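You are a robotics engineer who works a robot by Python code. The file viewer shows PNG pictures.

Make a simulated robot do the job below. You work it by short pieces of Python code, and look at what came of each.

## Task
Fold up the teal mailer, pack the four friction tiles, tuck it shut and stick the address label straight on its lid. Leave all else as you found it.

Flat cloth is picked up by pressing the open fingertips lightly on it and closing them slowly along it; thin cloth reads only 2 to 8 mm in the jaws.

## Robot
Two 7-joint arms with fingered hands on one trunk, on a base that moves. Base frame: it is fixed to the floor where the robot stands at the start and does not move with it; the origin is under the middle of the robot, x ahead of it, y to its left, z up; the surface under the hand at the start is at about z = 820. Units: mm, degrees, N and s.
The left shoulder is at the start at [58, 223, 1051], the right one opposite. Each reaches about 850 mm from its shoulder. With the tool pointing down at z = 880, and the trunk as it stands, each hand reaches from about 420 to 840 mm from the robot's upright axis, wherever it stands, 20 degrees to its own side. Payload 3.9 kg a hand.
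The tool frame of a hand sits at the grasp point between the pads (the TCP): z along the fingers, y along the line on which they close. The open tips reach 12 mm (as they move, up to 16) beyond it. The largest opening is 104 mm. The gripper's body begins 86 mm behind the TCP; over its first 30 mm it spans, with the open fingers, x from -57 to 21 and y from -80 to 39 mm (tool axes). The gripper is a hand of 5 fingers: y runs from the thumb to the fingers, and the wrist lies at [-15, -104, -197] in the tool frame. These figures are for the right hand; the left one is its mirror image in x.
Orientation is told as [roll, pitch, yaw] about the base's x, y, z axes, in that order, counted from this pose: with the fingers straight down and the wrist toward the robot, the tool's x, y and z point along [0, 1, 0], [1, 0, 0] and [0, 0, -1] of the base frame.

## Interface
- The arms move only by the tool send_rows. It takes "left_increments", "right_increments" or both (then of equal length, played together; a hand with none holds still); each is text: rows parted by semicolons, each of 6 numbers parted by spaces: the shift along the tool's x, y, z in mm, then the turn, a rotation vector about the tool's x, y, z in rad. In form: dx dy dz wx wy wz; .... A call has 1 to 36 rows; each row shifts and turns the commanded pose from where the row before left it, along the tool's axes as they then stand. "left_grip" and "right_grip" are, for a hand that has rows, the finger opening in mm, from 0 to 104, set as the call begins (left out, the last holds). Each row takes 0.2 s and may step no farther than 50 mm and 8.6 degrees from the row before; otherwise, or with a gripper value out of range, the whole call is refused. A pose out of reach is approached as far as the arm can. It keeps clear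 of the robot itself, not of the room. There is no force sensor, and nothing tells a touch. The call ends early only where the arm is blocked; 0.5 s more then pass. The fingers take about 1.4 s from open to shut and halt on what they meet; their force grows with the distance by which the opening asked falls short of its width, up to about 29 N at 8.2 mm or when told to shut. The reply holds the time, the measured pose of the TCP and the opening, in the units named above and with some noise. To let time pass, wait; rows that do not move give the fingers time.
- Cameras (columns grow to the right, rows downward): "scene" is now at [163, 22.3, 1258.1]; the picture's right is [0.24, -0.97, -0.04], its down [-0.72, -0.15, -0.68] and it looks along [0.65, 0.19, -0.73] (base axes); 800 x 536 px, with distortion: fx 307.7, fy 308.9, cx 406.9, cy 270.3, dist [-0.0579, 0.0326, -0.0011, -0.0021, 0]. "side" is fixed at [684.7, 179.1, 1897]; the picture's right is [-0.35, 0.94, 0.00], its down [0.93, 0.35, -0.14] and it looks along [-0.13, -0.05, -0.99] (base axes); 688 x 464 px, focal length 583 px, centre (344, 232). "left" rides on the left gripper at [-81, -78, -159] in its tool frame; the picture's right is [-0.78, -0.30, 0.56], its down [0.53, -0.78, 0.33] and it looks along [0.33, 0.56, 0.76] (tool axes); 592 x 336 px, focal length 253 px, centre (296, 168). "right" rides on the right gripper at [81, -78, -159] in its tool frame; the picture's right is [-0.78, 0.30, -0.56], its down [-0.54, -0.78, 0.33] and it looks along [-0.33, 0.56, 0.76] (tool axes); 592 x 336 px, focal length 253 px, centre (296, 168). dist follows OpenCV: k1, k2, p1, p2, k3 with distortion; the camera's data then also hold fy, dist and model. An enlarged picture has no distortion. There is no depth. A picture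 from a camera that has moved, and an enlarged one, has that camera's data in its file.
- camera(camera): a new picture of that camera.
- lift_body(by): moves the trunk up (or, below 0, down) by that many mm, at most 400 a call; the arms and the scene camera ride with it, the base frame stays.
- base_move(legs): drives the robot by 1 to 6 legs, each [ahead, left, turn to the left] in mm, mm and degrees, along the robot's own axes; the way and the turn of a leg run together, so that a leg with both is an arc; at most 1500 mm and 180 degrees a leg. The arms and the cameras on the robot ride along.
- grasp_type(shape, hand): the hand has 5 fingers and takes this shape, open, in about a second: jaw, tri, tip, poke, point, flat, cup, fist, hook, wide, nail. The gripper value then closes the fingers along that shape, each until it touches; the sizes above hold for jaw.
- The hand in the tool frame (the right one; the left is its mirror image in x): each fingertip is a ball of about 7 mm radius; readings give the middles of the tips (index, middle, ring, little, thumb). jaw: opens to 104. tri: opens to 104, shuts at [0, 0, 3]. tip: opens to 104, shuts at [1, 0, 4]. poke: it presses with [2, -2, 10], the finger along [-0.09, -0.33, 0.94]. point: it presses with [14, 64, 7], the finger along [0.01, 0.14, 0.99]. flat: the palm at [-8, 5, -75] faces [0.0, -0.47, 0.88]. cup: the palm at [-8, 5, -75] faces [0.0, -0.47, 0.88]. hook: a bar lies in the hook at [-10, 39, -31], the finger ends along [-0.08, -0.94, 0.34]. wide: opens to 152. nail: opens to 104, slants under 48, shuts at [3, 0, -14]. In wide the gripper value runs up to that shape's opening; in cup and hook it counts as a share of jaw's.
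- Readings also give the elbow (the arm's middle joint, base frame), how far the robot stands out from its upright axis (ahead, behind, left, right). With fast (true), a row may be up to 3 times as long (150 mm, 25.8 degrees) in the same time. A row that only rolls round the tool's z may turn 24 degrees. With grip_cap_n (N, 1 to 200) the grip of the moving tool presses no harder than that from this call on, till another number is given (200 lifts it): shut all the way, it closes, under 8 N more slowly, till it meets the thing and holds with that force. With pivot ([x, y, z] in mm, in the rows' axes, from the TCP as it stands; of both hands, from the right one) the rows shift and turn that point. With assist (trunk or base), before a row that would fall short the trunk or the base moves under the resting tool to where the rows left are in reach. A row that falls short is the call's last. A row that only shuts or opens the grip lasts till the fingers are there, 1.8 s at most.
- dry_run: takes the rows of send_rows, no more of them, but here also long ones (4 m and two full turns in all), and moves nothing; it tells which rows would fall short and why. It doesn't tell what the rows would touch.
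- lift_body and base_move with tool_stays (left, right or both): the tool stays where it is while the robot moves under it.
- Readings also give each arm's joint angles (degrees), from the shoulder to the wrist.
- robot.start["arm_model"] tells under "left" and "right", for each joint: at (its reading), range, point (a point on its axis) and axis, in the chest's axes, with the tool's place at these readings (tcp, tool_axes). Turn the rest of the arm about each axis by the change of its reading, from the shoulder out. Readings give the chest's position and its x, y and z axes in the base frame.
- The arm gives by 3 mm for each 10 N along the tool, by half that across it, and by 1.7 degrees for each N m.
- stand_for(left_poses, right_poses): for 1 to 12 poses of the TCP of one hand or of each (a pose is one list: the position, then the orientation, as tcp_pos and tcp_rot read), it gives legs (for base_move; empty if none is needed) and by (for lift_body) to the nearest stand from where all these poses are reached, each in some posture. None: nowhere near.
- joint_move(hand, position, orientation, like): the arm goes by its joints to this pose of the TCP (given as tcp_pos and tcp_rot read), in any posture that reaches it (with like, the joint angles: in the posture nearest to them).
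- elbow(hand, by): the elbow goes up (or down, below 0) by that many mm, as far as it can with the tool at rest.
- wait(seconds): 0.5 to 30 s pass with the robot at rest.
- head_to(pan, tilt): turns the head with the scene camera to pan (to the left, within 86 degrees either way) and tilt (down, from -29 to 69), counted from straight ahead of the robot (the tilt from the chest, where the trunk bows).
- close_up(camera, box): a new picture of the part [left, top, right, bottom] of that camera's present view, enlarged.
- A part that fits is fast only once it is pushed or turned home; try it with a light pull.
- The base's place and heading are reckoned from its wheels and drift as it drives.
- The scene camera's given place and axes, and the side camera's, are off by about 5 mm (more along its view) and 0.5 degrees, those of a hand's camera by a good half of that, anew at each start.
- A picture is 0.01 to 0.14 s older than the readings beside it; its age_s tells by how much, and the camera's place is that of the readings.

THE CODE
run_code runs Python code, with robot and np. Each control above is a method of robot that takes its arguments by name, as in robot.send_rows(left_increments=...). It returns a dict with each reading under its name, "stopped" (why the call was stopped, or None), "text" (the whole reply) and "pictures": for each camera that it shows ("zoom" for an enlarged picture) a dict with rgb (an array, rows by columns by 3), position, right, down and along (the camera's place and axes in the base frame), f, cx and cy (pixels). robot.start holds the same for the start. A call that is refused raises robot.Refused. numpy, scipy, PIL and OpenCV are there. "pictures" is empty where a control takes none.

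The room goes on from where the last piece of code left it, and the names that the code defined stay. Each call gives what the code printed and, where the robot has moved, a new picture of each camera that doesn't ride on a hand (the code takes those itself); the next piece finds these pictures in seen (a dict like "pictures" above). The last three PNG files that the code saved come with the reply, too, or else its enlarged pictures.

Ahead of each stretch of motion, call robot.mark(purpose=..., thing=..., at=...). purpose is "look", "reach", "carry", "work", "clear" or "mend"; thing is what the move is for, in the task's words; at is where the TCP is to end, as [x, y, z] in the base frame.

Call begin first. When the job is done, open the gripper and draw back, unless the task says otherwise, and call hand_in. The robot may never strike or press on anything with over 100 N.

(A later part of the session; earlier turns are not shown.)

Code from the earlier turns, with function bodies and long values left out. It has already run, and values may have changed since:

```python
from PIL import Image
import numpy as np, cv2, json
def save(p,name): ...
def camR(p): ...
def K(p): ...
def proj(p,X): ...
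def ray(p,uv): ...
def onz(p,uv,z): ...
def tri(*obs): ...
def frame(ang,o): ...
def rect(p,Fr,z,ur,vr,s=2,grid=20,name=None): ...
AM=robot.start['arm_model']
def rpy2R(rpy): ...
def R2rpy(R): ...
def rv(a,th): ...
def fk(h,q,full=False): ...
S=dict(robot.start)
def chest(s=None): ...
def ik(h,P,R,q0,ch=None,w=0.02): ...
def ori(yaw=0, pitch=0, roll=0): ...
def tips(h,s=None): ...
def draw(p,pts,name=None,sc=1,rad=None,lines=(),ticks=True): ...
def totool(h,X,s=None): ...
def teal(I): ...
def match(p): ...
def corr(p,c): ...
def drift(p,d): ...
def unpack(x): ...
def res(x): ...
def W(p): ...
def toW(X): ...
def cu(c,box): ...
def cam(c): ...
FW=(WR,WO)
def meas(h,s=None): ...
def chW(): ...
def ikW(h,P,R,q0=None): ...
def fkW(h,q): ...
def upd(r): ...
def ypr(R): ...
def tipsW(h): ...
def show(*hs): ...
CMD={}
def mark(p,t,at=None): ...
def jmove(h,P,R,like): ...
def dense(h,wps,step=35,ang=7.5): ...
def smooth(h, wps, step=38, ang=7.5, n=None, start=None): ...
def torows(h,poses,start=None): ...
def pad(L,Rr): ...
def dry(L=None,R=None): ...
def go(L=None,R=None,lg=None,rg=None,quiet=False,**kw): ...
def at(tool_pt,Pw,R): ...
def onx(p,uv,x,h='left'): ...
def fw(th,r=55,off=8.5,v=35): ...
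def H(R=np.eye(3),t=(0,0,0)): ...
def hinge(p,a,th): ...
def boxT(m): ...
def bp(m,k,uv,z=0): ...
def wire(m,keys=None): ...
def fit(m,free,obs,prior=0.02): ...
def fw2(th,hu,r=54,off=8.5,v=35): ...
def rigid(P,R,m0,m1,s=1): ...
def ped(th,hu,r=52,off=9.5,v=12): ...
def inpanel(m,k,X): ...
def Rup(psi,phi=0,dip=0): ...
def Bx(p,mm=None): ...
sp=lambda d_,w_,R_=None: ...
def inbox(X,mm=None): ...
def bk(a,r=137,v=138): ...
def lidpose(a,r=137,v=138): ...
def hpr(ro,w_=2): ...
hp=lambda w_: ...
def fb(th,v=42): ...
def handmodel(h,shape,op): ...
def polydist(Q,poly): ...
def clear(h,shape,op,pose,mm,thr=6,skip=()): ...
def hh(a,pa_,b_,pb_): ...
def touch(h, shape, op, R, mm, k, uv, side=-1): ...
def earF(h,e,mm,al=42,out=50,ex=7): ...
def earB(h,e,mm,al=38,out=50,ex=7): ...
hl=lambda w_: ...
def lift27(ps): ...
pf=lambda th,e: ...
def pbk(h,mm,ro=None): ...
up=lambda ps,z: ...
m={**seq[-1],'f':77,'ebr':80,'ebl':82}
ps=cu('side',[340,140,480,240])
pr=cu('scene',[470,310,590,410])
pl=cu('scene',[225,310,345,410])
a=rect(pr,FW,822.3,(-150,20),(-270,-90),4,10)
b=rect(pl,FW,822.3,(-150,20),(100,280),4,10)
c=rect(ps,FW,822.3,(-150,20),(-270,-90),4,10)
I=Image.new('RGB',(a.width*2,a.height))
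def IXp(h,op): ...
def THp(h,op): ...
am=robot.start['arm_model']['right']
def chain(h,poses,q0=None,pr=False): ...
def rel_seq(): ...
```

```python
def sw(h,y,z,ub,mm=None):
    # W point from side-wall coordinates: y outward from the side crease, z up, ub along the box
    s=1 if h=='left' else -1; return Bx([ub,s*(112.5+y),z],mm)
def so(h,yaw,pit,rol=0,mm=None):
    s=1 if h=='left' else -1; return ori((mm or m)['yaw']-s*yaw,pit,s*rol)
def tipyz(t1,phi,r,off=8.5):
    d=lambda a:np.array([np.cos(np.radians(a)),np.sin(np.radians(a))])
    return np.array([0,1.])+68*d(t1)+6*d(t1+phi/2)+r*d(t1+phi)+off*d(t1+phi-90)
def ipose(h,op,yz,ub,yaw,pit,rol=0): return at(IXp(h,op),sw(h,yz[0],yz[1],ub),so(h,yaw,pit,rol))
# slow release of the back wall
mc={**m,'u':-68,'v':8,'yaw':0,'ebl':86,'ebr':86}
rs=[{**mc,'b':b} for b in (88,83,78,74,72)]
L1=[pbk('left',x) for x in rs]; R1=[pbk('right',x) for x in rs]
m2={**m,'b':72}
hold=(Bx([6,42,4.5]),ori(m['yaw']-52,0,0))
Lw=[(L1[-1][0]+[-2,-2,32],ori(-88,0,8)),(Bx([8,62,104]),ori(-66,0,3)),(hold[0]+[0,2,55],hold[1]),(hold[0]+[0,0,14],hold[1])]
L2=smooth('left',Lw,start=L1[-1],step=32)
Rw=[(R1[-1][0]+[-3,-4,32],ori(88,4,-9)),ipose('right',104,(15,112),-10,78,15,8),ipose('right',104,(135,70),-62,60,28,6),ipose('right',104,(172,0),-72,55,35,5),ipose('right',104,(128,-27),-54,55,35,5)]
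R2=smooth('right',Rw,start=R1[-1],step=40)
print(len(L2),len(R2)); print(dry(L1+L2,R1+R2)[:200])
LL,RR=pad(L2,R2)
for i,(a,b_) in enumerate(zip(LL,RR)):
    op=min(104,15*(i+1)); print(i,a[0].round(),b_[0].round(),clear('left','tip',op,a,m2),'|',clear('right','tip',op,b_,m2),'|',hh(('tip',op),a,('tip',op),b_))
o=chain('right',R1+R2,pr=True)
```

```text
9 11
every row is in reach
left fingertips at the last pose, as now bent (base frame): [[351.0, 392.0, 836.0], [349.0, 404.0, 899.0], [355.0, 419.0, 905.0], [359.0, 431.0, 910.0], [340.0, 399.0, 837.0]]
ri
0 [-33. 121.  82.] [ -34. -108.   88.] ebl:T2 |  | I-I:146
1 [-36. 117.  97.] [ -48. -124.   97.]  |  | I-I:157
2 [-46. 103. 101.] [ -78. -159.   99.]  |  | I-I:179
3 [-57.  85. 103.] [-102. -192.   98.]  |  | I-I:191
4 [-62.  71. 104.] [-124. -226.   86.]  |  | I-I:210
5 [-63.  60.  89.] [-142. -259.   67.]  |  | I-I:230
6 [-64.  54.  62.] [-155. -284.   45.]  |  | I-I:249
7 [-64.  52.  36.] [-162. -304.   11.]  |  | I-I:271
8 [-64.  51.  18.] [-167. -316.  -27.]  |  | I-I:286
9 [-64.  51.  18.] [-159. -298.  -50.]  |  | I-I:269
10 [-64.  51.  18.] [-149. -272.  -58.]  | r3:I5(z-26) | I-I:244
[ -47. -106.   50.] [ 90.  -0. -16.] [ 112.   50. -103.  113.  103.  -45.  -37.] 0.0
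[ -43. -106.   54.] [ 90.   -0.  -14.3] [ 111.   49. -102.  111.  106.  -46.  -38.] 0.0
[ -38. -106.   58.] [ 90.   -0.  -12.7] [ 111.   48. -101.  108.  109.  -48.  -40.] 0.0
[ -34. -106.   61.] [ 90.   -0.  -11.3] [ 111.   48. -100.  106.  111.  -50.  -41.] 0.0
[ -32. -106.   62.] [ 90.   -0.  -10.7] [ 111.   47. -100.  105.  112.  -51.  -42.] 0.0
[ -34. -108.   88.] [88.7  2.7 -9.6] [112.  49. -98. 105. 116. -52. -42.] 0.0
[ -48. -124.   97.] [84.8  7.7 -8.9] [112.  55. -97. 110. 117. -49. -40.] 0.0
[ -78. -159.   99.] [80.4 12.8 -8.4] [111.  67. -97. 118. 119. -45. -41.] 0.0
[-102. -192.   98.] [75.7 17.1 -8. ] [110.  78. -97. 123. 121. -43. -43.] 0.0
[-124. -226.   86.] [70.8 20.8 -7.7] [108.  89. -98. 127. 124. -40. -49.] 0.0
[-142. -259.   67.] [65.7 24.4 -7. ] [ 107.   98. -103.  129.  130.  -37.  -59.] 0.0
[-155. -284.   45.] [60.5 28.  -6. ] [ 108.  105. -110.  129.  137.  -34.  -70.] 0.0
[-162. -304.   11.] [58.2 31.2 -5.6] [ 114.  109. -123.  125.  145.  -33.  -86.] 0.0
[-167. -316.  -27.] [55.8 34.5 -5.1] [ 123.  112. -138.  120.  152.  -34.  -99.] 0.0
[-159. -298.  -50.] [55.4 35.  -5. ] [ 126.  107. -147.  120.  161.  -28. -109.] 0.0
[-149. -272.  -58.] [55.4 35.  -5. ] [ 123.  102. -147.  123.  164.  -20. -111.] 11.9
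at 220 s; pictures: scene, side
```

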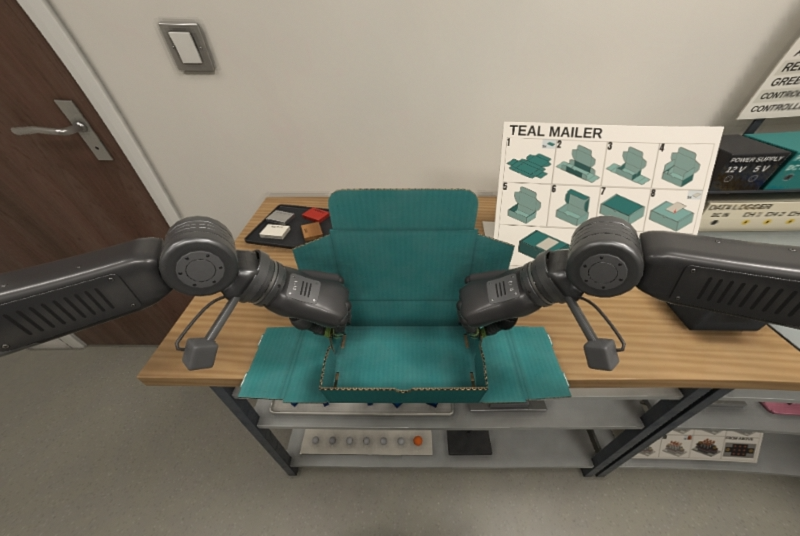

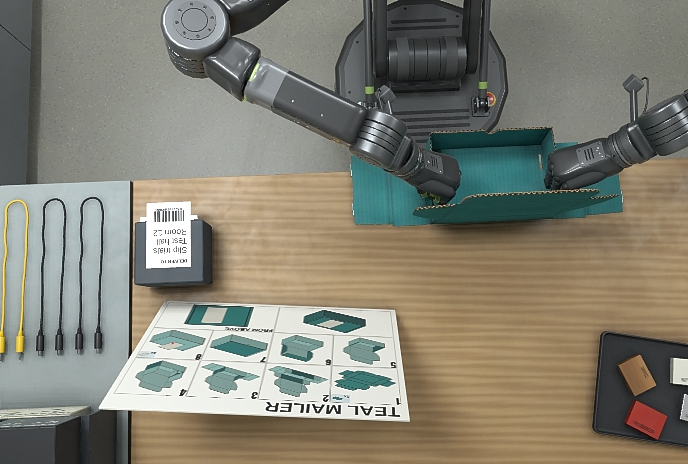

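```python
Rw=[(R1[-1][0]+[-3,-4,32],ori(88,4,-9)),ipose('right',104,(15,112),-10,78,15,8),ipose('right',104,(135,70),-62,62,27,4),ipose('right',104,(166,4),-70,57,32,2),ipose('right',104,(127,-22),-53,57,32,2)]
R2=smooth('right',Rw,start=R1[-1],step=40)
L2=L2+[(hold[0]+[0,0,5],hold[1]),hold]
LL,RR=pad(L2,R2)
for i,(a,b_) in enumerate(zip(LL,RR)):
    op=min(104,15*(i+1)); print(i,a[0].round(),b_[0].round(),clear('left','tip',op,a,m2),'|',clear('right','tip',op,b_,m2))
t=dry(L1+L2,R1+R2); print(t[:60]); assert t.startswith('every')
mark('work','teal mailer: ease the back wall to rest',R1[-1][0]); go(L1,R1,quiet=True)
mark('reach','teal mailer: right side wall (left hand holds the base)',R2[-1][0]); go(L2,R2,lg=104,rg=104)
m=m2
p1=cu('side',[335,95,665,355]); p2=cu('scene',[290,250,650,490])
draw(p1,[],'a.png',lines=wire(m));draw(p2,tips('right')[[0,4]],'b.png',rad=7,lines=wire(m))
```

```text
0 [-33. 121.  82.] [ -34. -108.   88.] ebl:T2 | 
1 [-36. 117.  97.] [ -47. -123.   97.]  | 
2 [-46. 103. 101.] [ -76. -156.   99.]  | 
3 [-57.  85. 103.] [ -99. -189.   98.]  | 
4 [-62.  71. 104.] [-120. -223.   88.]  | 
5 [-63.  60.  89.] [-139. -255.   71.]  | 
6 [-64.  54.  62.] [-152. -282.   51.]  | 
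7 [-64.  52.  36.] [-159. -300.   21.]  | 
8 [-64.  51.  18.] [-164. -312.  -18.]  | 
9 [-64.  51.  10.] [-157. -297.  -42.] base:T-3 table:T-1 | 
10 [-64.  51.   4.] [-147. -274.  -51.] base:T-8 table:T-6 | r3:I-2(z-21)
every row is in reach
left fingertips at the last pose, as n
left P[-66.5  50.8  10.6] ypr[-51.4   0.6   0.1] open 94.0 q[104  43 -99 118  71 -49  31] err[-2.7 -0.5  6.1] [-0.4 -0.5  0.2]
    tips I [-28.6   5.7   8.9] M [-62.2  60.3  57.6] R [-52.   72.4  65.8] L [-43.6  80.6  72.7] T [-104.1   99.     8.8]
right P[-149.4 -277.7  -38.7] ypr[58.3 34.9 -3.4] open 98.7 q[ 123  100 -145  120  166  -28 -111] err[-2.1 -4.1 11.9] [ 1.8 -2.5  0.1]
    tips I [-116.  -231.     5.7] M [-160.4 -307.7   -0.7] R [-151.1 -321.4    3.8] L [-144.3 -331.8    9.1] T [-173.5 -317.8  -74.1]
at 224 s; pictures: scene, side, a.png, b.png
```

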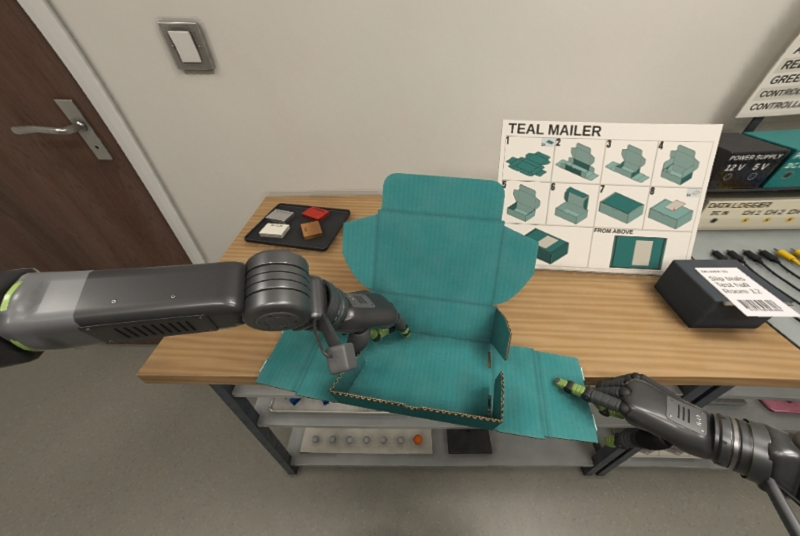

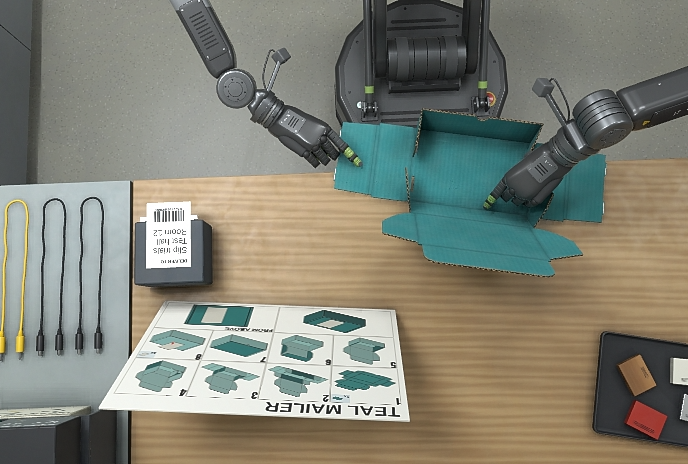

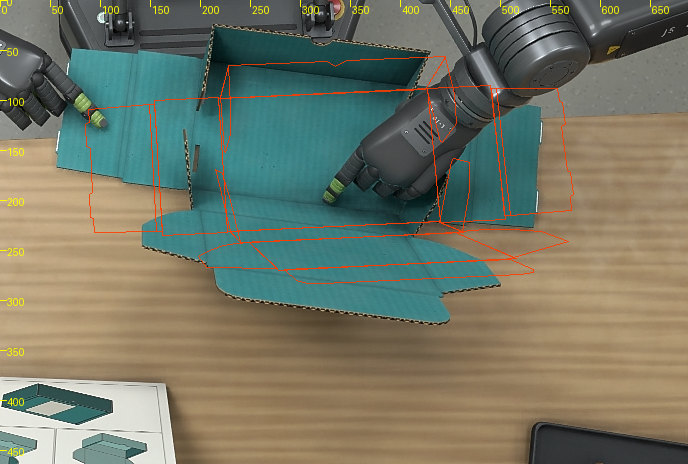

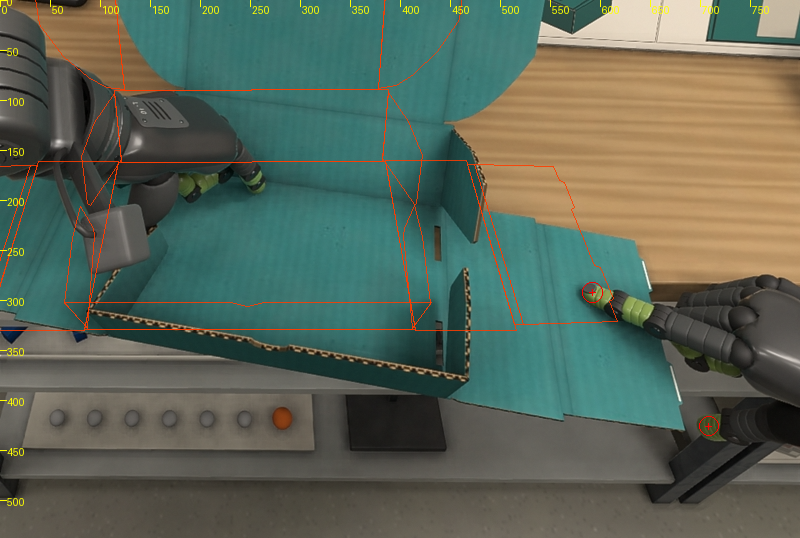

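```python
p1=cu('side',[325,95,615,290]); p2=cu('scene',[290,250,650,490])
draw(p1,[],'a.png',sc=2);draw(p2,[],'b.png',sc=1.6)
```

```text
at 224 s; pictures: a.png, b.png
```

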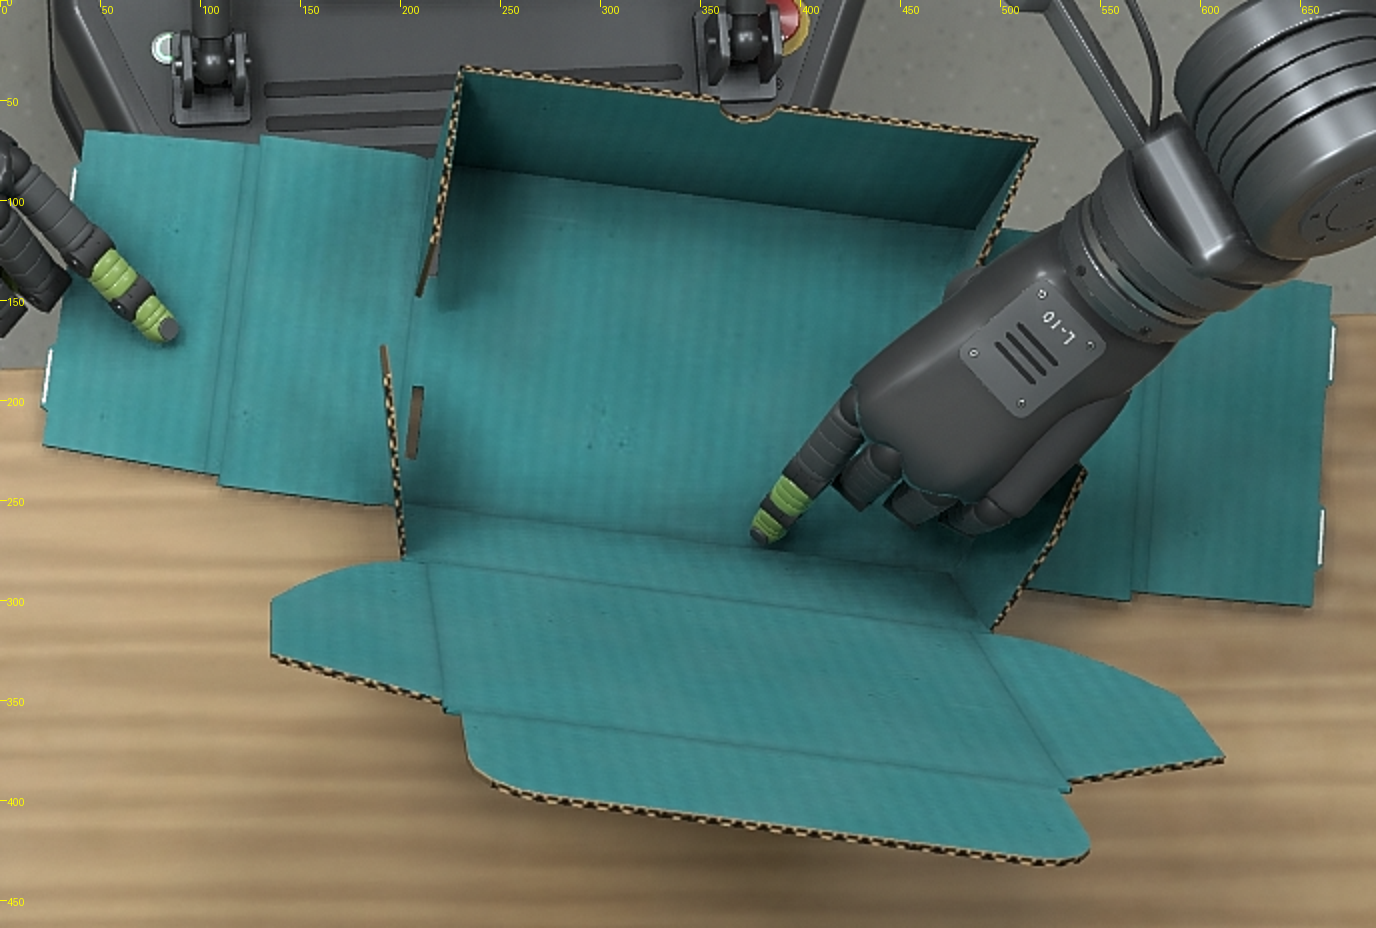

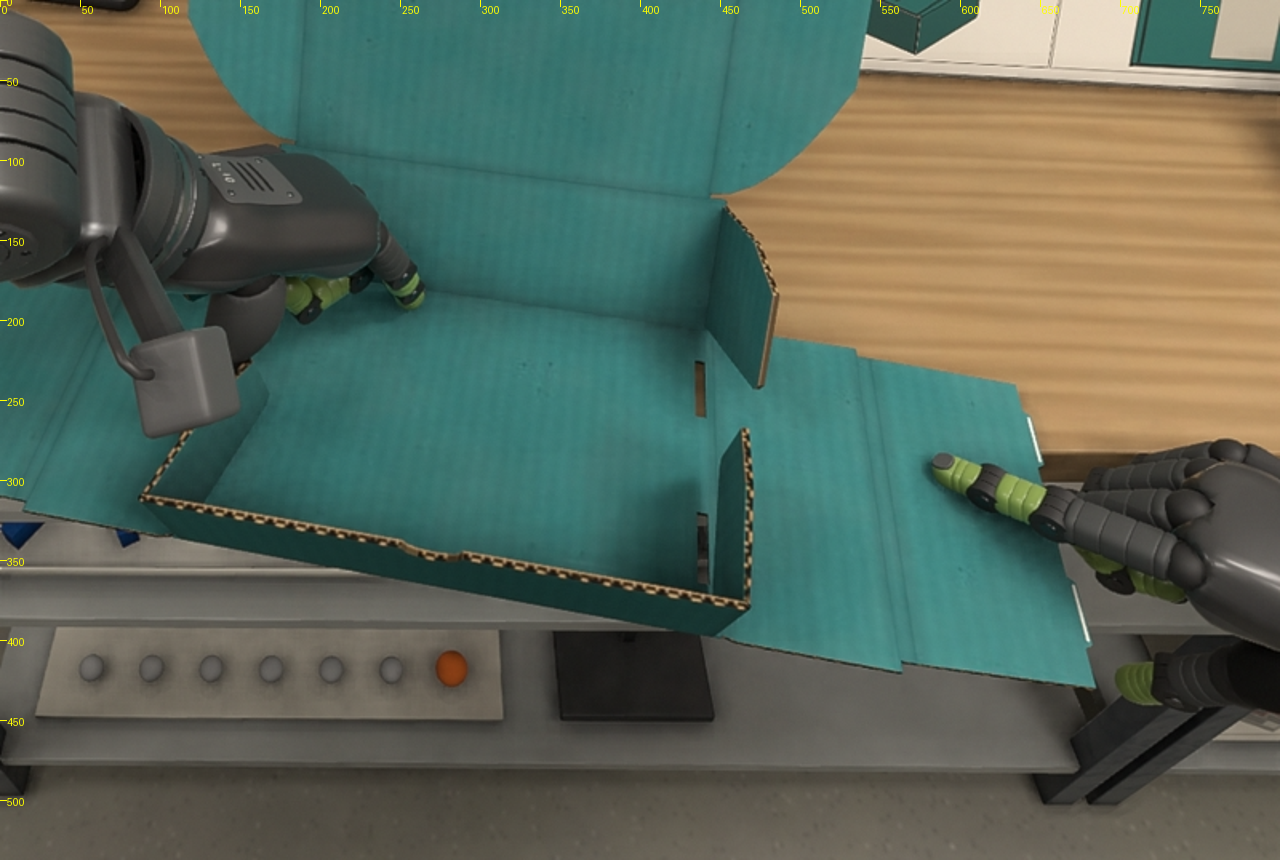

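```python
A=lambda x,y:np.array([x,y])/2; B=lambda x,y:np.array([x,y])/1.6
obs=[(p1,'r3',(-66.5,-251.5,1),A(85,130)),(p1,'r3',(66.5,-251.5,1),A(43,445)),(p1,'r1',(-73,-180.5,1),A(262,136)),(p1,'r1',(73,-180.5,1),A(219,486)),
(p1,'l3',(-66.5,251.5,1),A(1331,285)),(p1,'l3',(66.5,251.5,1),A(1312,605)),(p1,'l1',(73,180.5,1),A(1130,601)),(p1,'f',(-139,-110),A(461,67)),(p1,'f',(-139,110),A(1036,139)),
(p1,'lid',(279,-102),A(444,711)),(p1,'lid',(279,102),A(1071,791)),(p1,'ebr',(121,-178),A(387,376)),(p1,'ebr',(79,-178),A(383,346)),(p1,'ebl',(121,178),A(1080,475)),(p1,'efr',(-79,-178),A(420,295)),
(p2,'r3',(-66.5,-251.5),B(1094,687)),(p2,'r3',(66.5,-251.5,1),B(1016,385)),(p2,'r1',(-73,-180.5),B(901,672)),(p2,'r1',(73,-180.5,1),B(856,349)),(p2,'f',(-139,-110),B(749,606)),(p2,'f',(-139,110),B(141,497)),(p2,'l1',(-73,180.5),B(23,511)),(p2,'ebr',(121,-178),B(776,292)),(p2,'ebr',(79,-178),B(762,387)),(p2,'efr',(-121,-178),B(745,430))]
mf=fit({**m,'u':-95,'v':-15,'yaw':-10},['u','v','yaw','w','pit','rol','f','b','ebr','ebl','efr','r1','r2','l1'],obs)
draw(p1,[],'a.png',sc=1.5,lines=wire(mf));draw(p2,tips('left')[[0,4]],'b.png',rad=7,sc=1.3,lines=wire(mf))
for k,X in zip('IMRLT',tipsW('left')): print(k,inbox(X) if 0 else rv([0,0,1],-mf['yaw'])@(X-[mf['u'],mf['v'],0]))
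```

```text
{'u': -94.6, 'v': -19.9, 'yaw': -9.7, 'w': 1.7, 'pit': -0.9, 'rol': 0.0, 'f': 77.2, 'b': 59.3, 'ebr': 77.0, 'ebl': 69.8, 'efr': 88.2, 'r1': -0.3, 'r2': 0.3, 'l1': 1.1} res [0.7 1.  0.3 0.1 0.8 1.1 0.4 0.2 0.1 0.5 1.  0.3 0.3 1.9 1.4 1.5 1.  0.5 0.1 0.4 0.6 0.8 1.  0.7 1.2]
I [60.8 36.4  8.9]
M [18.4 84.5 57.6]
R [26.5 98.2 65.8]
L [ 33.4 107.7  72.7]
T [-29.4 115.6   8.8]
at 224 s; pictures: a.png, b.png
```

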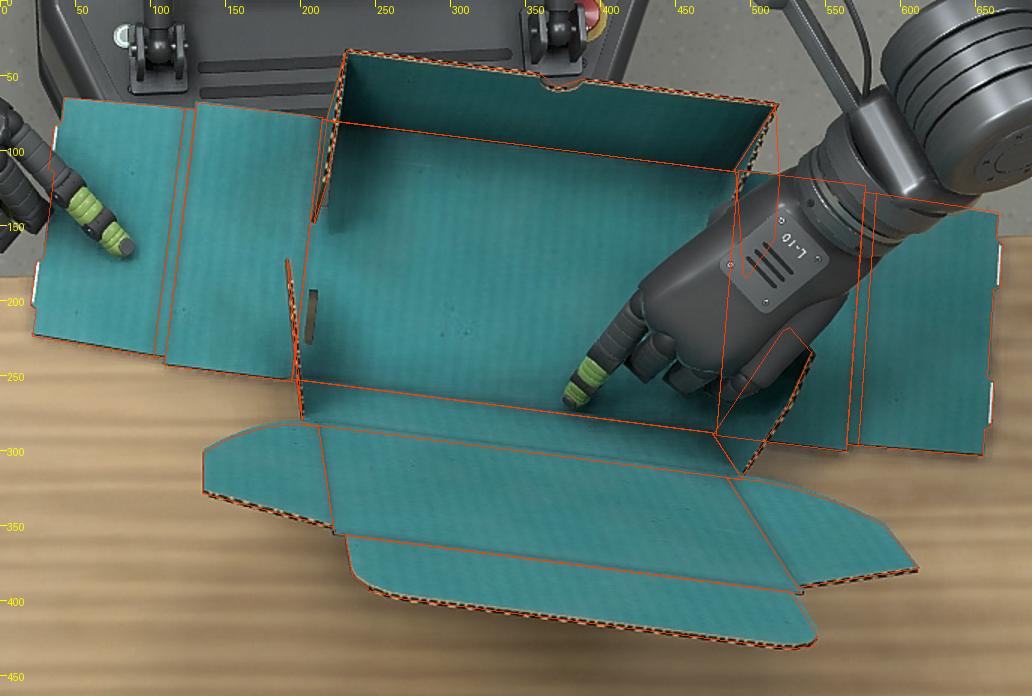

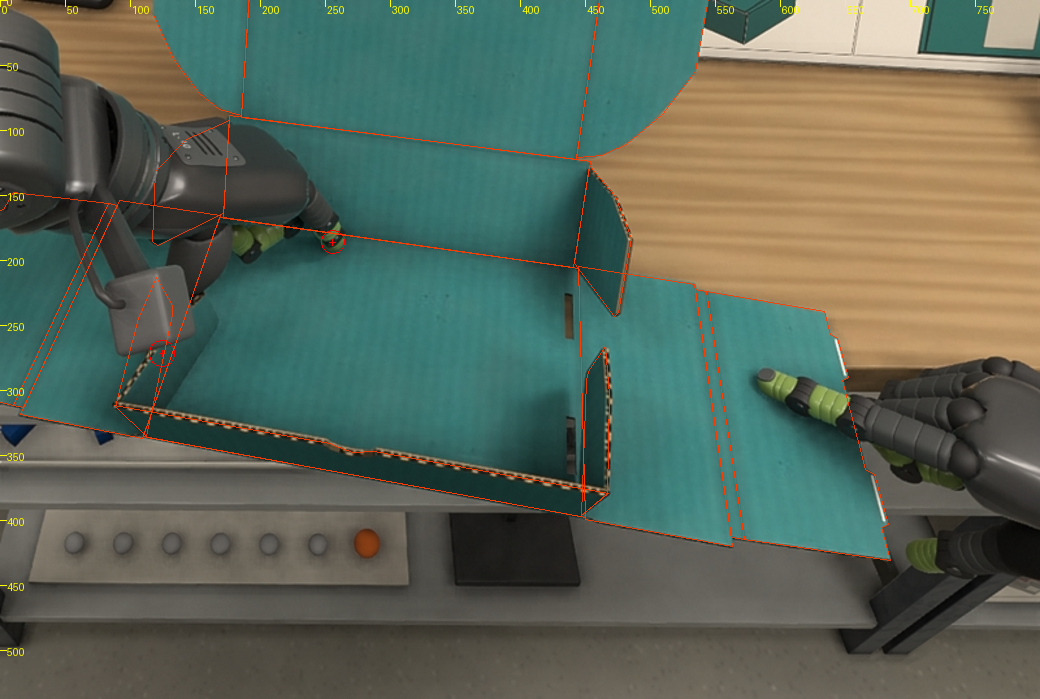

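```python
m={**mf,'pit':0,'rol':0,'w':1,'r1':0,'r2':0,'l1':0,'efl':88}
def pear(h,mm,al=44,out=52,lean=None,pit=None):
    # pinch on a back ear, pinch axis normal to the ear
    s=1 if h=='left' else -1; k='eb'+h[0]; e=mm[k]
    ro=np.interp(mm['b'],[52,91],[4,20]) if lean is None else lean
    R=rv([0,0,1],mm['yaw'])@rv([0,1,0],-ro)@ori(-s*(180-e),0 if pit is None else pit,0)
    return at([0,0,3.5],bp(mm,k,(72+al,s*(110+out))),R)
for e in (90,110,125,135):
    for lean in (17,22,28):
        mm={**m,'b':92,'ebl':e}; ps=pear('left',mm,lean=lean); q,er=ikW('left',*ps)
        print(e,lean,ps[0].round(),ypr(ps[1]),q.round(),round(er,1),clear('left','tip',2,ps,mm,skip=('ebl',)),'| box',(rv([0,0,1],-m['yaw'])@(ps[0]-[m['u'],m['v'],0])).round())
for yaw,pit in ((70,28),(80,28),(80,22),(90,25)):
    ps=ipose('right',104,(125,-18),-12,yaw,pit,0); q,er=ikW('right',*ps); print(yaw,pit,ps[0].round(),q.round(),round(er,1),clear('right','tip',104,ps,m))
```

```text
90 17 [-59.  86.  47.] [-99.7  -0.   17. ] [ 96.  49. -84. 111. 102. -56. -48.] 0.0  | box [ 17. 110.  47.]
90 22 [-59.  86.  46.] [-99.7  -0.   22. ] [ 97.  51. -87. 115.  98. -51. -47.] 0.0  | box [ 17. 110.  46.]
90 28 [-59.  86.  46.] [-99.7  -0.   28. ] [100.  53. -91. 119.  93. -44. -45.] 0.0  | box [ 17. 110.  46.]
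110 17 [-59.  68.  47.] [-80.5   5.7  16. ] [103.  50. -95. 118.  86. -42. -15.] 0.0  | box [21. 92. 47.]
110 22 [-59.  68.  47.] [-81.1   7.4  20.8] [106.  51. -99. 122.  77. -37. -10.] 0.0 efl:T5(z-35) | box [20. 92. 47.]
110 28 [-59.  68.  46.] [-81.9   9.2  26.5] [ 107.   53. -103.  126.   65.  -33.   -2.] 0.0 efl:T1(z-35) | box [20. 92. 46.]
125 17 [-55.  55.  47.] [-65.9   9.7  14.1] [105.  48. -99. 123.  65. -41.  17.] 0.0 lid:L3(z-45) wl:L5(z-45) | box [27. 80. 47.]
125 22 [-55.  55.  47.] [-66.7  12.4  18.3] [103.  50. -98. 126.  55. -40.  22.] 0.0  | box [27. 80. 47.]
125 28 [-55.  55.  47.] [-68.   15.6  23.5] [ 99.  51. -96. 129.  43. -41.  26.] 0.0  | box [26. 80. 47.]
135 17 [-50.  47.  47.] [-56.   11.9  12.2] [102.  46. -96. 124.  53. -47.  35.] 0.0 lid:L-0(z-45) wl:L3(z-45) | box [33. 73. 47.]
135 22 [-50.  47.  47.] [-56.9  15.4  15.9] [ 99.  48. -94. 127.  44. -48.  38.] 0.0 lid:L5(z-45) | box [32. 73. 47.]
135 28 [-51.  47.  47.] [-58.3  19.4  20.6] [ 94.  49. -92. 130.  32. -49.  41.] 0.0  | box [32. 73. 47.]
70 28 [-172. -298.  -43.] [ 116.  102. -134.  119.  150.  -35.  -93.] 0.0 r3:I-8(z-26)
80 28 [-163. -302.  -43.] [ 123.   95. -140.  111.  156.  -45. -100.] 0.0 r3:I-6(z-21)
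80 22 [-164. -304.  -37.] [ 123.   95. -135.  114.  143.  -45.  -87.] 0.0 r3:I-8(z-21)
90 25 [-154. -305.  -40.] [ 126.   86. -144.  105.  158.  -53. -103.] 0.0 r3:I-6(z-21) table:L-3
at 224 s; pictures: none, as the robot has not moved
```

```python
pl=cu('left',[150,60,450,330]); draw(pl,tips('left'),'a.png',sc=1.6,rad=7,lines=wire(m,['efl','ebl','base','f','b']))
p2=cu('scene',[300,290,420,400]); draw(p2,[],'b.png',sc=1.3,lines=wire(m,['efl','ebl']))
print(clear('left','tip',104,meas('left'),m))
```

```text
base:T-2 efl:T-9(z-7) l1:T-2 table:T-0
at 224 s; pictures: a.png, b.png
```

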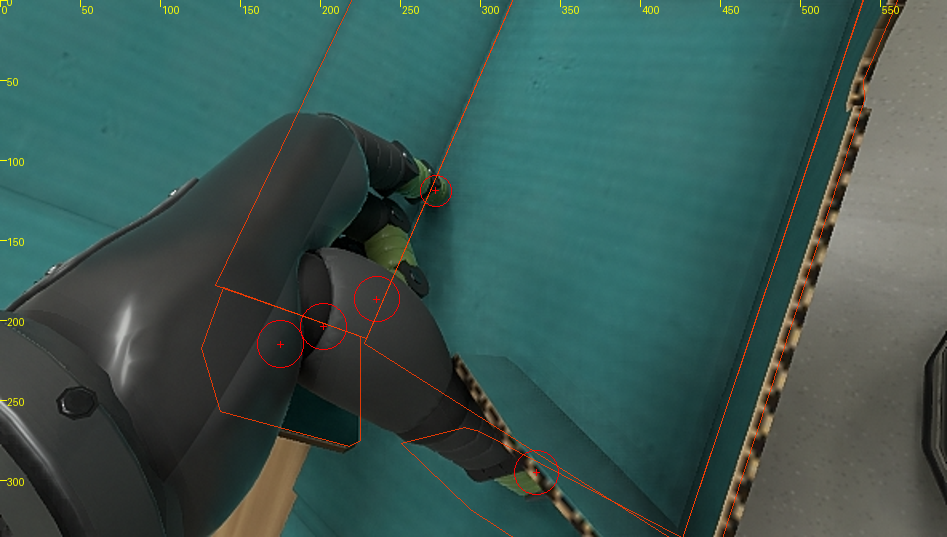

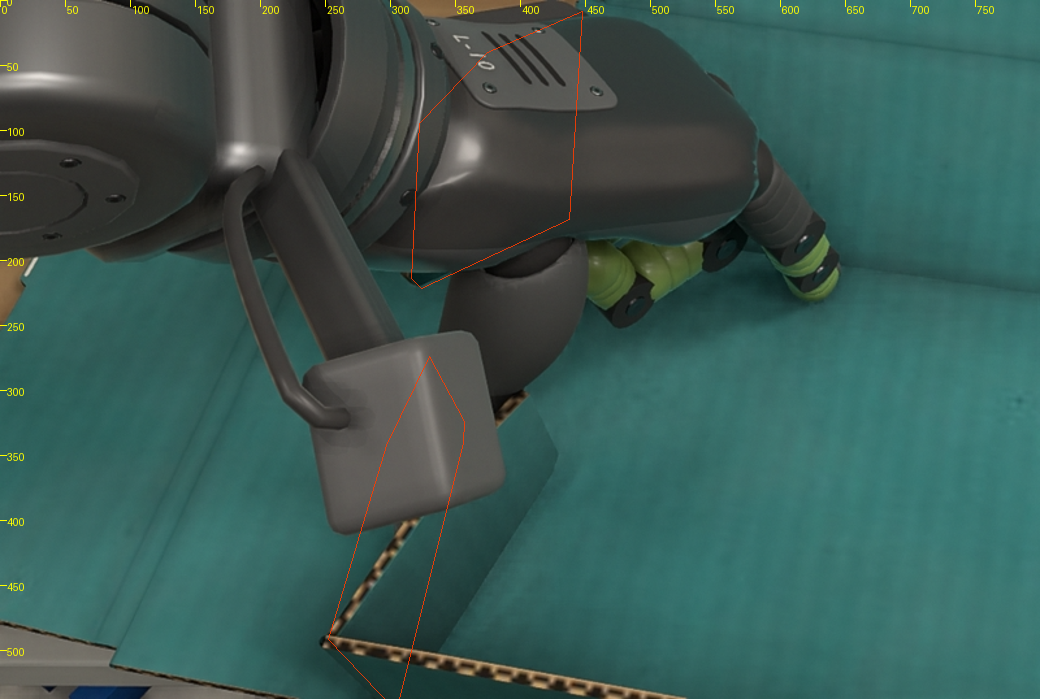

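```python
P,R=CMD['right']; PL,RL=CMD['left']
rpre=ipose('right',104,(172,0),-34,76,26,0)
Rr=smooth('right',[(P+[0,-2,42],R),ipose('right',104,(150,28),-22,72,27,0),rpre],step=26)
pe=pear('left',{**m,'ebl':72})
Lr=[CMD['left']]*2+smooth('left',[(PL+[1,6,22],RL),(PL+[2,12,70],RL),(PL+[8,30,104],ori(-70,0,2)),(pe[0]+[-8,0,42],ori(-108,0,5))],step=30)
LL,RR=pad(Lr,Rr)
for i,(a,b_) in enumerate(zip(LL,RR)): print(i,a[0].round(),b_[0].round(),clear('left','tip',104,a,m),'|',clear('right','tip',104,b_,m))
t=dry(Lr,Rr); print(t[:60]); print(pe[0],ypr(pe[1]))
```

```text
0 [-64.  51.   4.] [-147. -274.  -34.] base:I-7 b:I3 efl:T-8(z-12) l1:T-8 table:T-6 | r3:I-9(z-7)
1 [-64.  51.   4.] [-147. -275.  -12.] base:I-7 b:I3 efl:T-8(z-12) l1:T-8 table:T-6 | 
2 [-63.  56.  20.] [-152. -283.   -3.] efl:T-10(z-16) | 
3 [-62.  60.  51.] [-170. -303.    2.] efl:T-5(z-16) | 
4 [-62.  64.  77.] [-185. -323.    4.]  | 
5 [-60.  71.  95.] [-193. -337.  -10.]  | 
6 [-57.  79. 107.] [-197. -344.  -23.]  | 
7 [-54.  84. 109.] [-197. -344.  -23.]  | 
8 [-50.  88. 109.] [-197. -344.  -23.]  | 
9 [-45.  91. 109.] [-197. -344.  -23.]  | 
10 [-40.  94. 109.] [-197. -344.  -23.]  | 
11 [-34.  95. 110.] [-197. -344.  -23.]  | 
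12 [-31.  96. 110.] [-197. -344.  -23.]  | 
every row is in reach
left fingertips at the last pose, as n
[-22.6  95.7  67.6] [-117.6   -2.2    6.7]
at 224 s; pictures: scene, side
```

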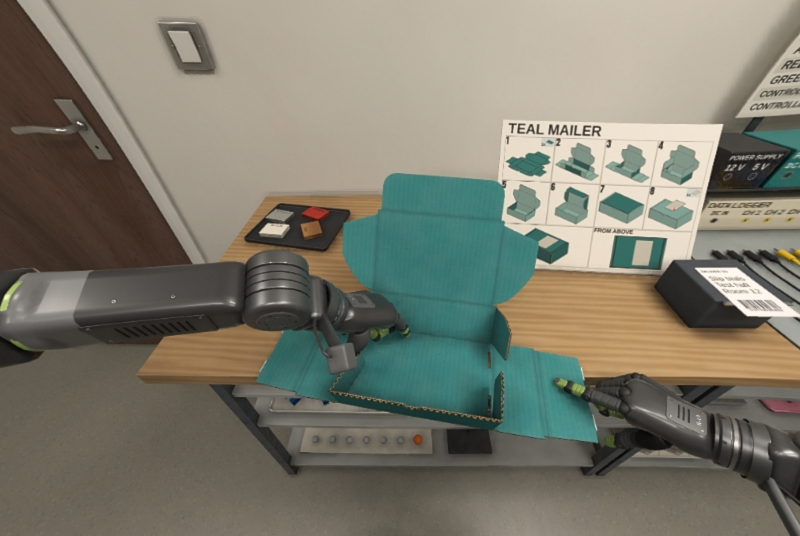

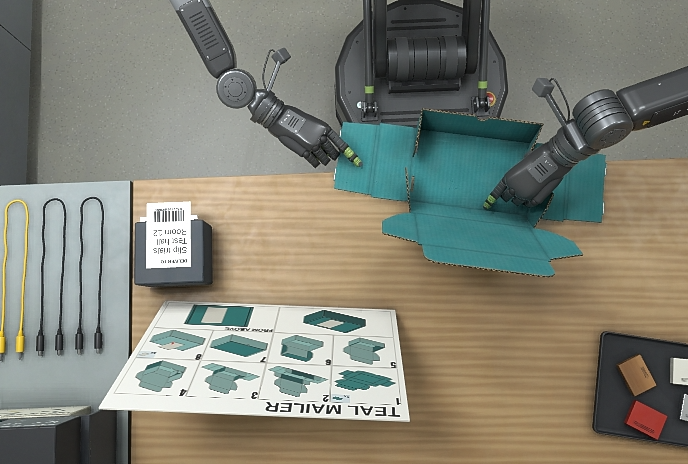

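```python
mark('mend','teal mailer: re-grip the back left ear after the box slid',Lr[-1][0]); go(Lr,Rr)
p1=cu('side',[325,95,615,290]); p2=cu('scene',[250,220,610,460])
draw(p1,[],'a.png',sc=1.5,lines=wire(m));draw(p2,[],'b.png',sc=1.3,lines=wire(m))
pl=cu('left',[150,60,450,330]); draw(pl,tips('left')[[0,4]],'c.png',sc=1.6,rad=7,lines=wire(m,['efl','ebl','base','f','b']))
```

```text
left P[-32.7  96.8 110.9] ypr[-108.1   -0.     4.9] open 96.1 q[104  40 -82  90 122 -77 -60] err[-2.1  1.2  1.3] [ 0.   0.1 -0.1]
    tips I [-51.   43.1 108.2] M [-26.4  99.2 158.5] R [-11.4  97.5 168. ] L [ -0.5  95.1 175.9] T [-14.7 152.5 109.3]
right P[-195.1 -345.2  -23.5] ypr[66.  25.9  0.3] open 94.7 q[ 112  107 -123  114  146  -52  -91] err[ 1.4 -1.4 -0.3] [ 0.   0.3 -0.2]
    tips I [-173.6 -299.1   -2.2] M [-196.1 -371.    16.6] R [-184.5 -383.1   23.1] L [-175.4 -391.5   28.5] T [-215.8 -392.6  -51.2]
at 229 s; pictures: scene, side, a.png, b.png, c.png
```

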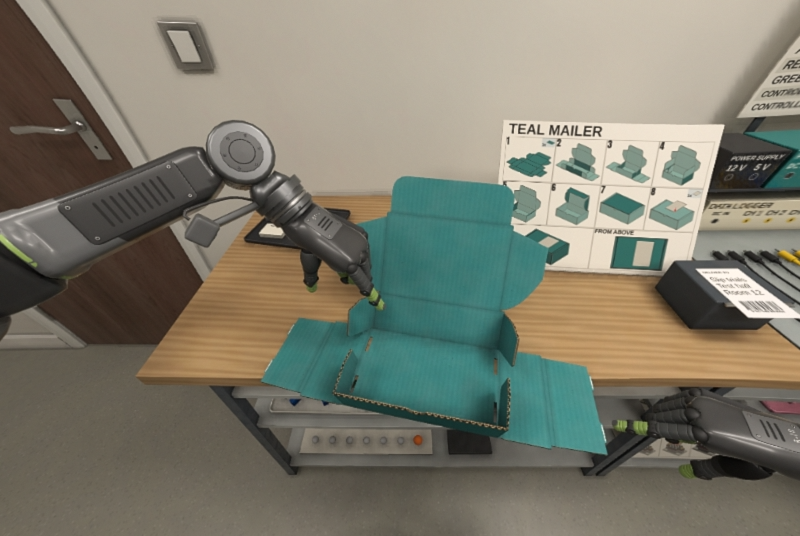

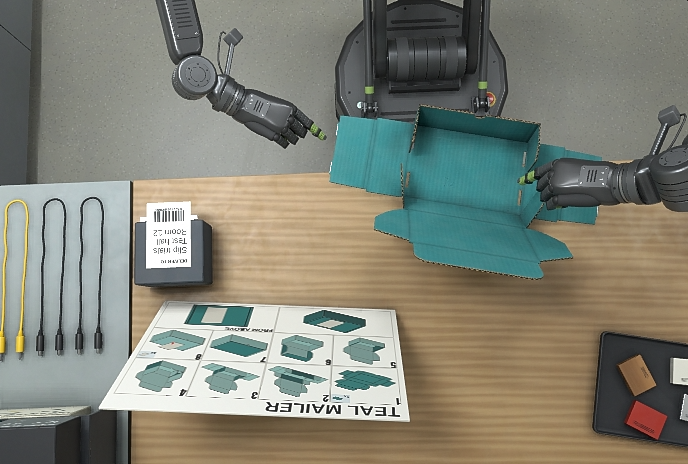

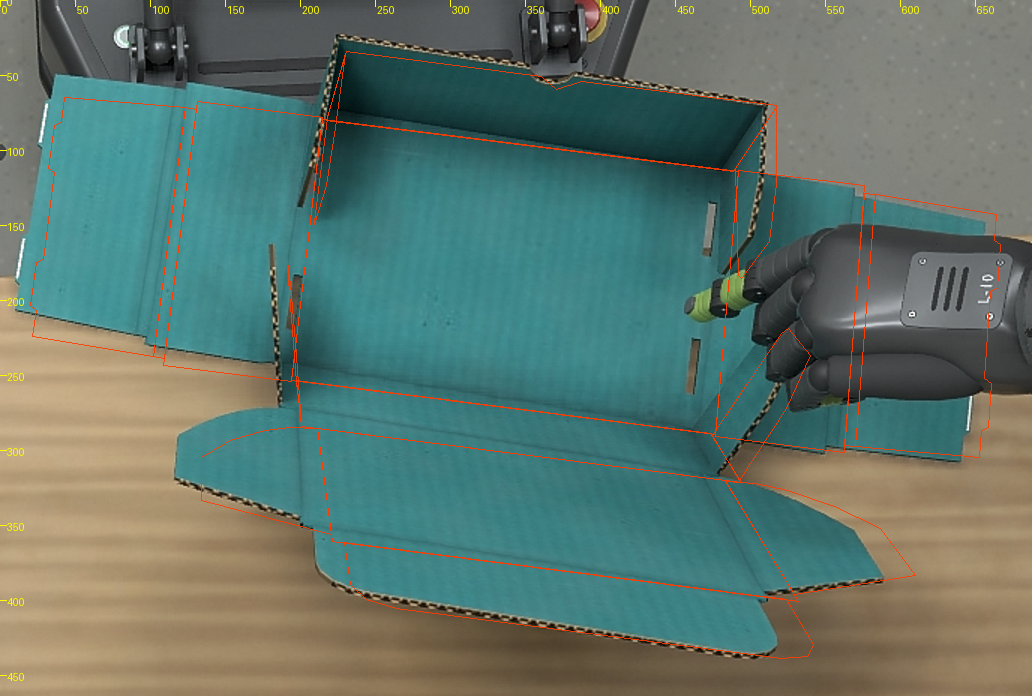

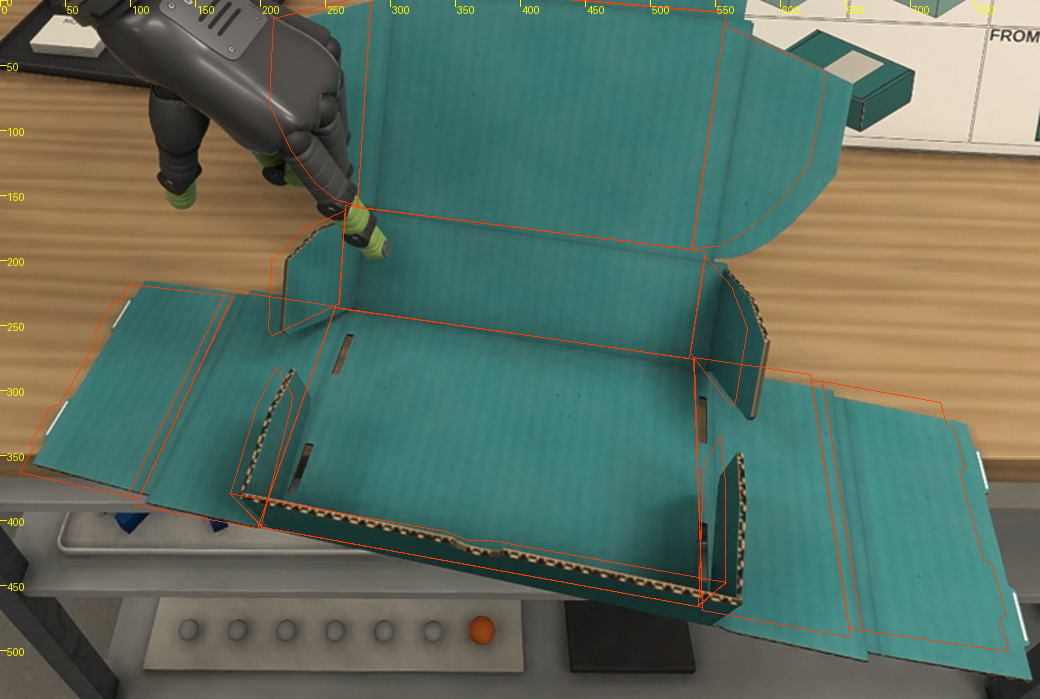

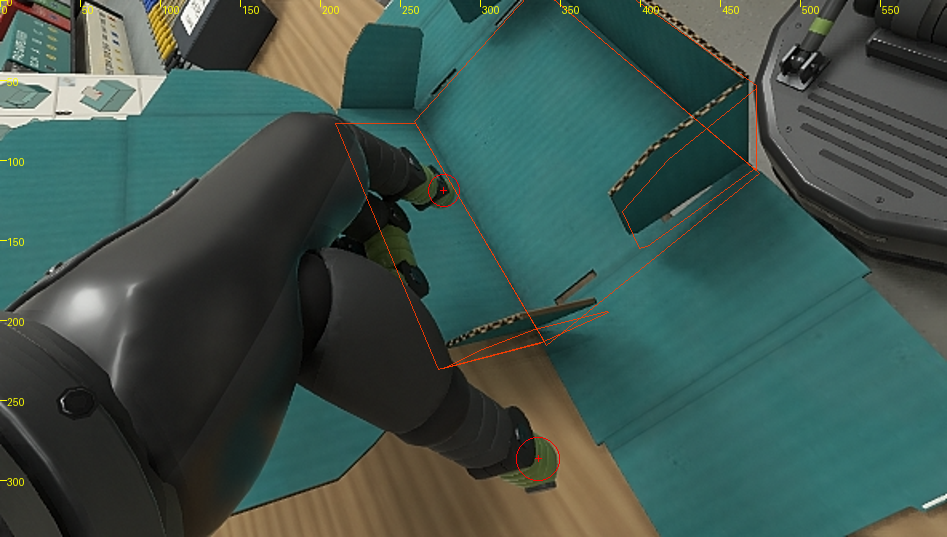

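```python
A=lambda x,y:np.array([x,y])/1.5; B=lambda x,y:np.array([x,y])/1.3; C=lambda x,y:np.array([x,y])/1.6
obs=[(p1,'r3',(-66.5,-251.5,1),A(56,74)),(p1,'r3',(66.5,-251.5,1),A(16,311)),(p1,'r1',(-73,-180.5,1),A(187,82)),(p1,'r1',(73,-180.5,1),A(146,344)),
(p1,'l3',(-66.5,251.5,1),A(985,222)),(p1,'l3',(66.5,251.5,1),A(961,461)),(p1,'l1',(73,180.5,1),A(824,453)),(p1,'l1',(-73,180.5,1),A(855,186)),(p1,'f',(-139,-110),A(337,35)),(p1,'f',(-139,110),A(768,102)),
(p1,'lid',(279,-102),A(300,524)),(p1,'lid',(279,102),A(766,600)),(p1,'ebr',(79,-178),A(271,245)),(p1,'efr',(-79,-178),A(301,207)),
(p2,'r3',(-66.5,-251.5),B(1031,679)),(p2,'r3',(66.5,-251.5,1),B(966,424)),(p2,'l3',(-66.5,251.5),B(33,464)),(p2,'l3',(66.5,251.5,1),B(144,281)),(p2,'f',(-139,-110),B(741,602)),(p2,'f',(-139,110),B(242,496)),(p2,'ebl',(121,178),B(286,261)),(p2,'ebl',(79,178),B(283,331)),(p2,'efl',(-121,178),B(294,370)),(p2,'ebr',(121,-178),B(767,341)),(p2,'ebr',(79,-178),B(752,419)),(p2,'efr',(-121,-178),B(741,455)),
(pl,'ebl',(79,178),C(596,301)),(pl,'efl',(-121,178),C(611,194)),(pl,'efl',(-79,178),C(631,233))]
m=fit(m,['u','v','yaw','f','b','ebr','ebl','efr','efl'],obs)
pe=pear('left',m); print(pe[0],ypr(pe[1]),clear('left','tip',34,pe,m,8))
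```

```text
{'u': -100.0, 'v': -27.4, 'yaw': -11.5, 'f': 76.9, 'b': 58.7, 'ebr': 77.2, 'ebl': 68.5, 'efr': 87.8, 'efl': 89.6} res [0.5 0.4 0.9 0.5 1.3 0.9 0.1 0.8 0.3 0.7 1.  0.5 1.  0.8 1.9 0.5 1.8 1.8 0.9 0.9 0.3 0.8 0.3 0.5 1.  0.8 0.4 0.7 1.2]
[-22.2  88.5  67.2] [-122.9   -2.5    6.3]
at 229 s; pictures: none, as the robot has not moved
```

```python
def pe_(mm,dy=0):
    P,R=pear('left',mm,al=41,out=51,lean=np.interp(mm['b'],[58,90],[6,22])); return (P,rv([0,0,1],dy)@R)
p0=pe_(m,6)
L=dense('left',[(p0[0]+[-4,2,38],p0[1],3),(p0[0]+[-1,0,14],p0[1],2),(p0[0],p0[1],2)])
for i,a in enumerate(L): print(a[0].round(),clear('left','tip',max(34,104-15*(i+0.5)),a,m))
seq=[{**m,'b':b,'ebl':e} for b,e in [(62,70),(69,74),(77,80),(84,87),(88,95),(90,103),(90,111),(90,119),(90,125)]]
L2=[pe_(x,np.interp(x['ebl'],[68,85],[6,0])) for x in seq]
for x,a in zip(seq,L2): print(a[0].round(),ypr(a[1]),clear('left','tip',2,a,x,skip=('ebl',)))
L2=smooth('left',L2,start=p0,n=10)
print(len(L2),dry(L+L2,None)[:80])
```

```text
[-29.  94. 107.] 
[-28.  92. 105.] 
[-27.  90. 102.] 
[-26.  89.  90.] 
[-24.  88.  78.] 
[-24.  88.  71.] 
[-23.  88.  64.] 
[-27.  88.  63.] [-116.    -2.7    7.5] 
[-36.  86.  60.] [-113.3   -3.2   11.1] 
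[-46.  83.  56.] [-109.4   -2.7   15.3] 
[-54.  78.  50.] [-104.3   -1.    19. ] 
[-58.  72.  47.] [-96.8   1.8  20.9] 
[-60.  65.  45.] [-89.4   4.8  21.5] 
[-59.  58.  45.] [-81.9   7.7  20.7] 
[-57.  51.  45.] [-74.3  10.5  19.5] 
[-56.  46.  45.] [-68.5  12.4  18.3] 
10 every row is in reach
left fingertips at the last pose, as now bent (base frame)
at 231 s; pictures: scene, side
```

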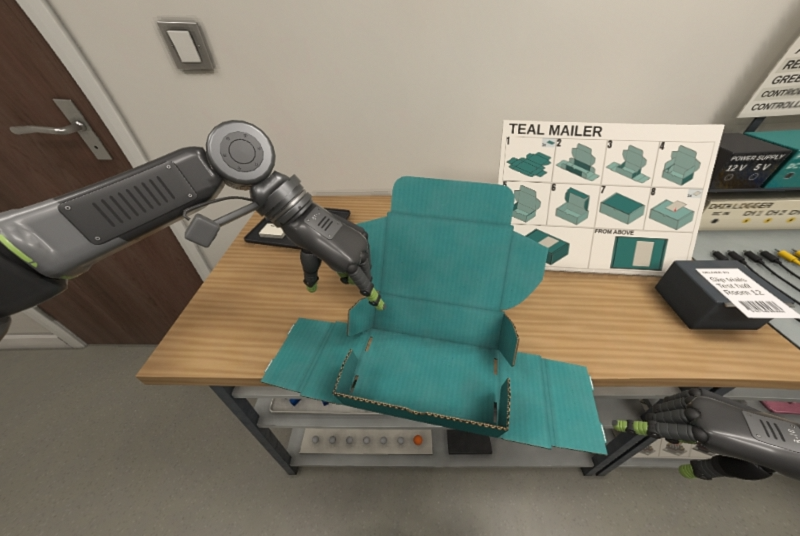

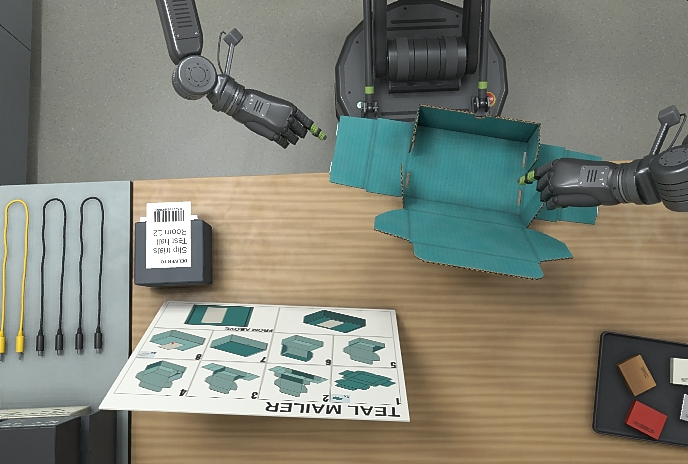

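```python
mark('reach','teal mailer: back left ear',p0[0]); go(L,None,lg=30,quiet=True)
pl=cu('left',[200,80,400,260]); draw(pl,tips('left')[[0,4]],'c.png',sc=1.4,rad=7,lines=wire(m,['ebl']))
p2=cu('scene',[290,250,440,370]); draw(p2,[],'b.png',lines=wire(m,['ebl','base']))
show('left')
```

```text
left P[-25.4  88.9  67.1] ypr[-116.8   -2.3    5.7] open 30.8 q[101  36 -84  87 121 -78 -70] err[-2.4  0.6  2.9] [0.1 0.2 0.1]
    tips I [-33.7  72.1  62.5] M [-20.8  89.3 116. ] R [ -6.1  84.2 125. ] L [  4.1  79.1 132.7] T [-14.8 107.9  65.6]
at 234 s; pictures: scene, side, c.png, b.png
```

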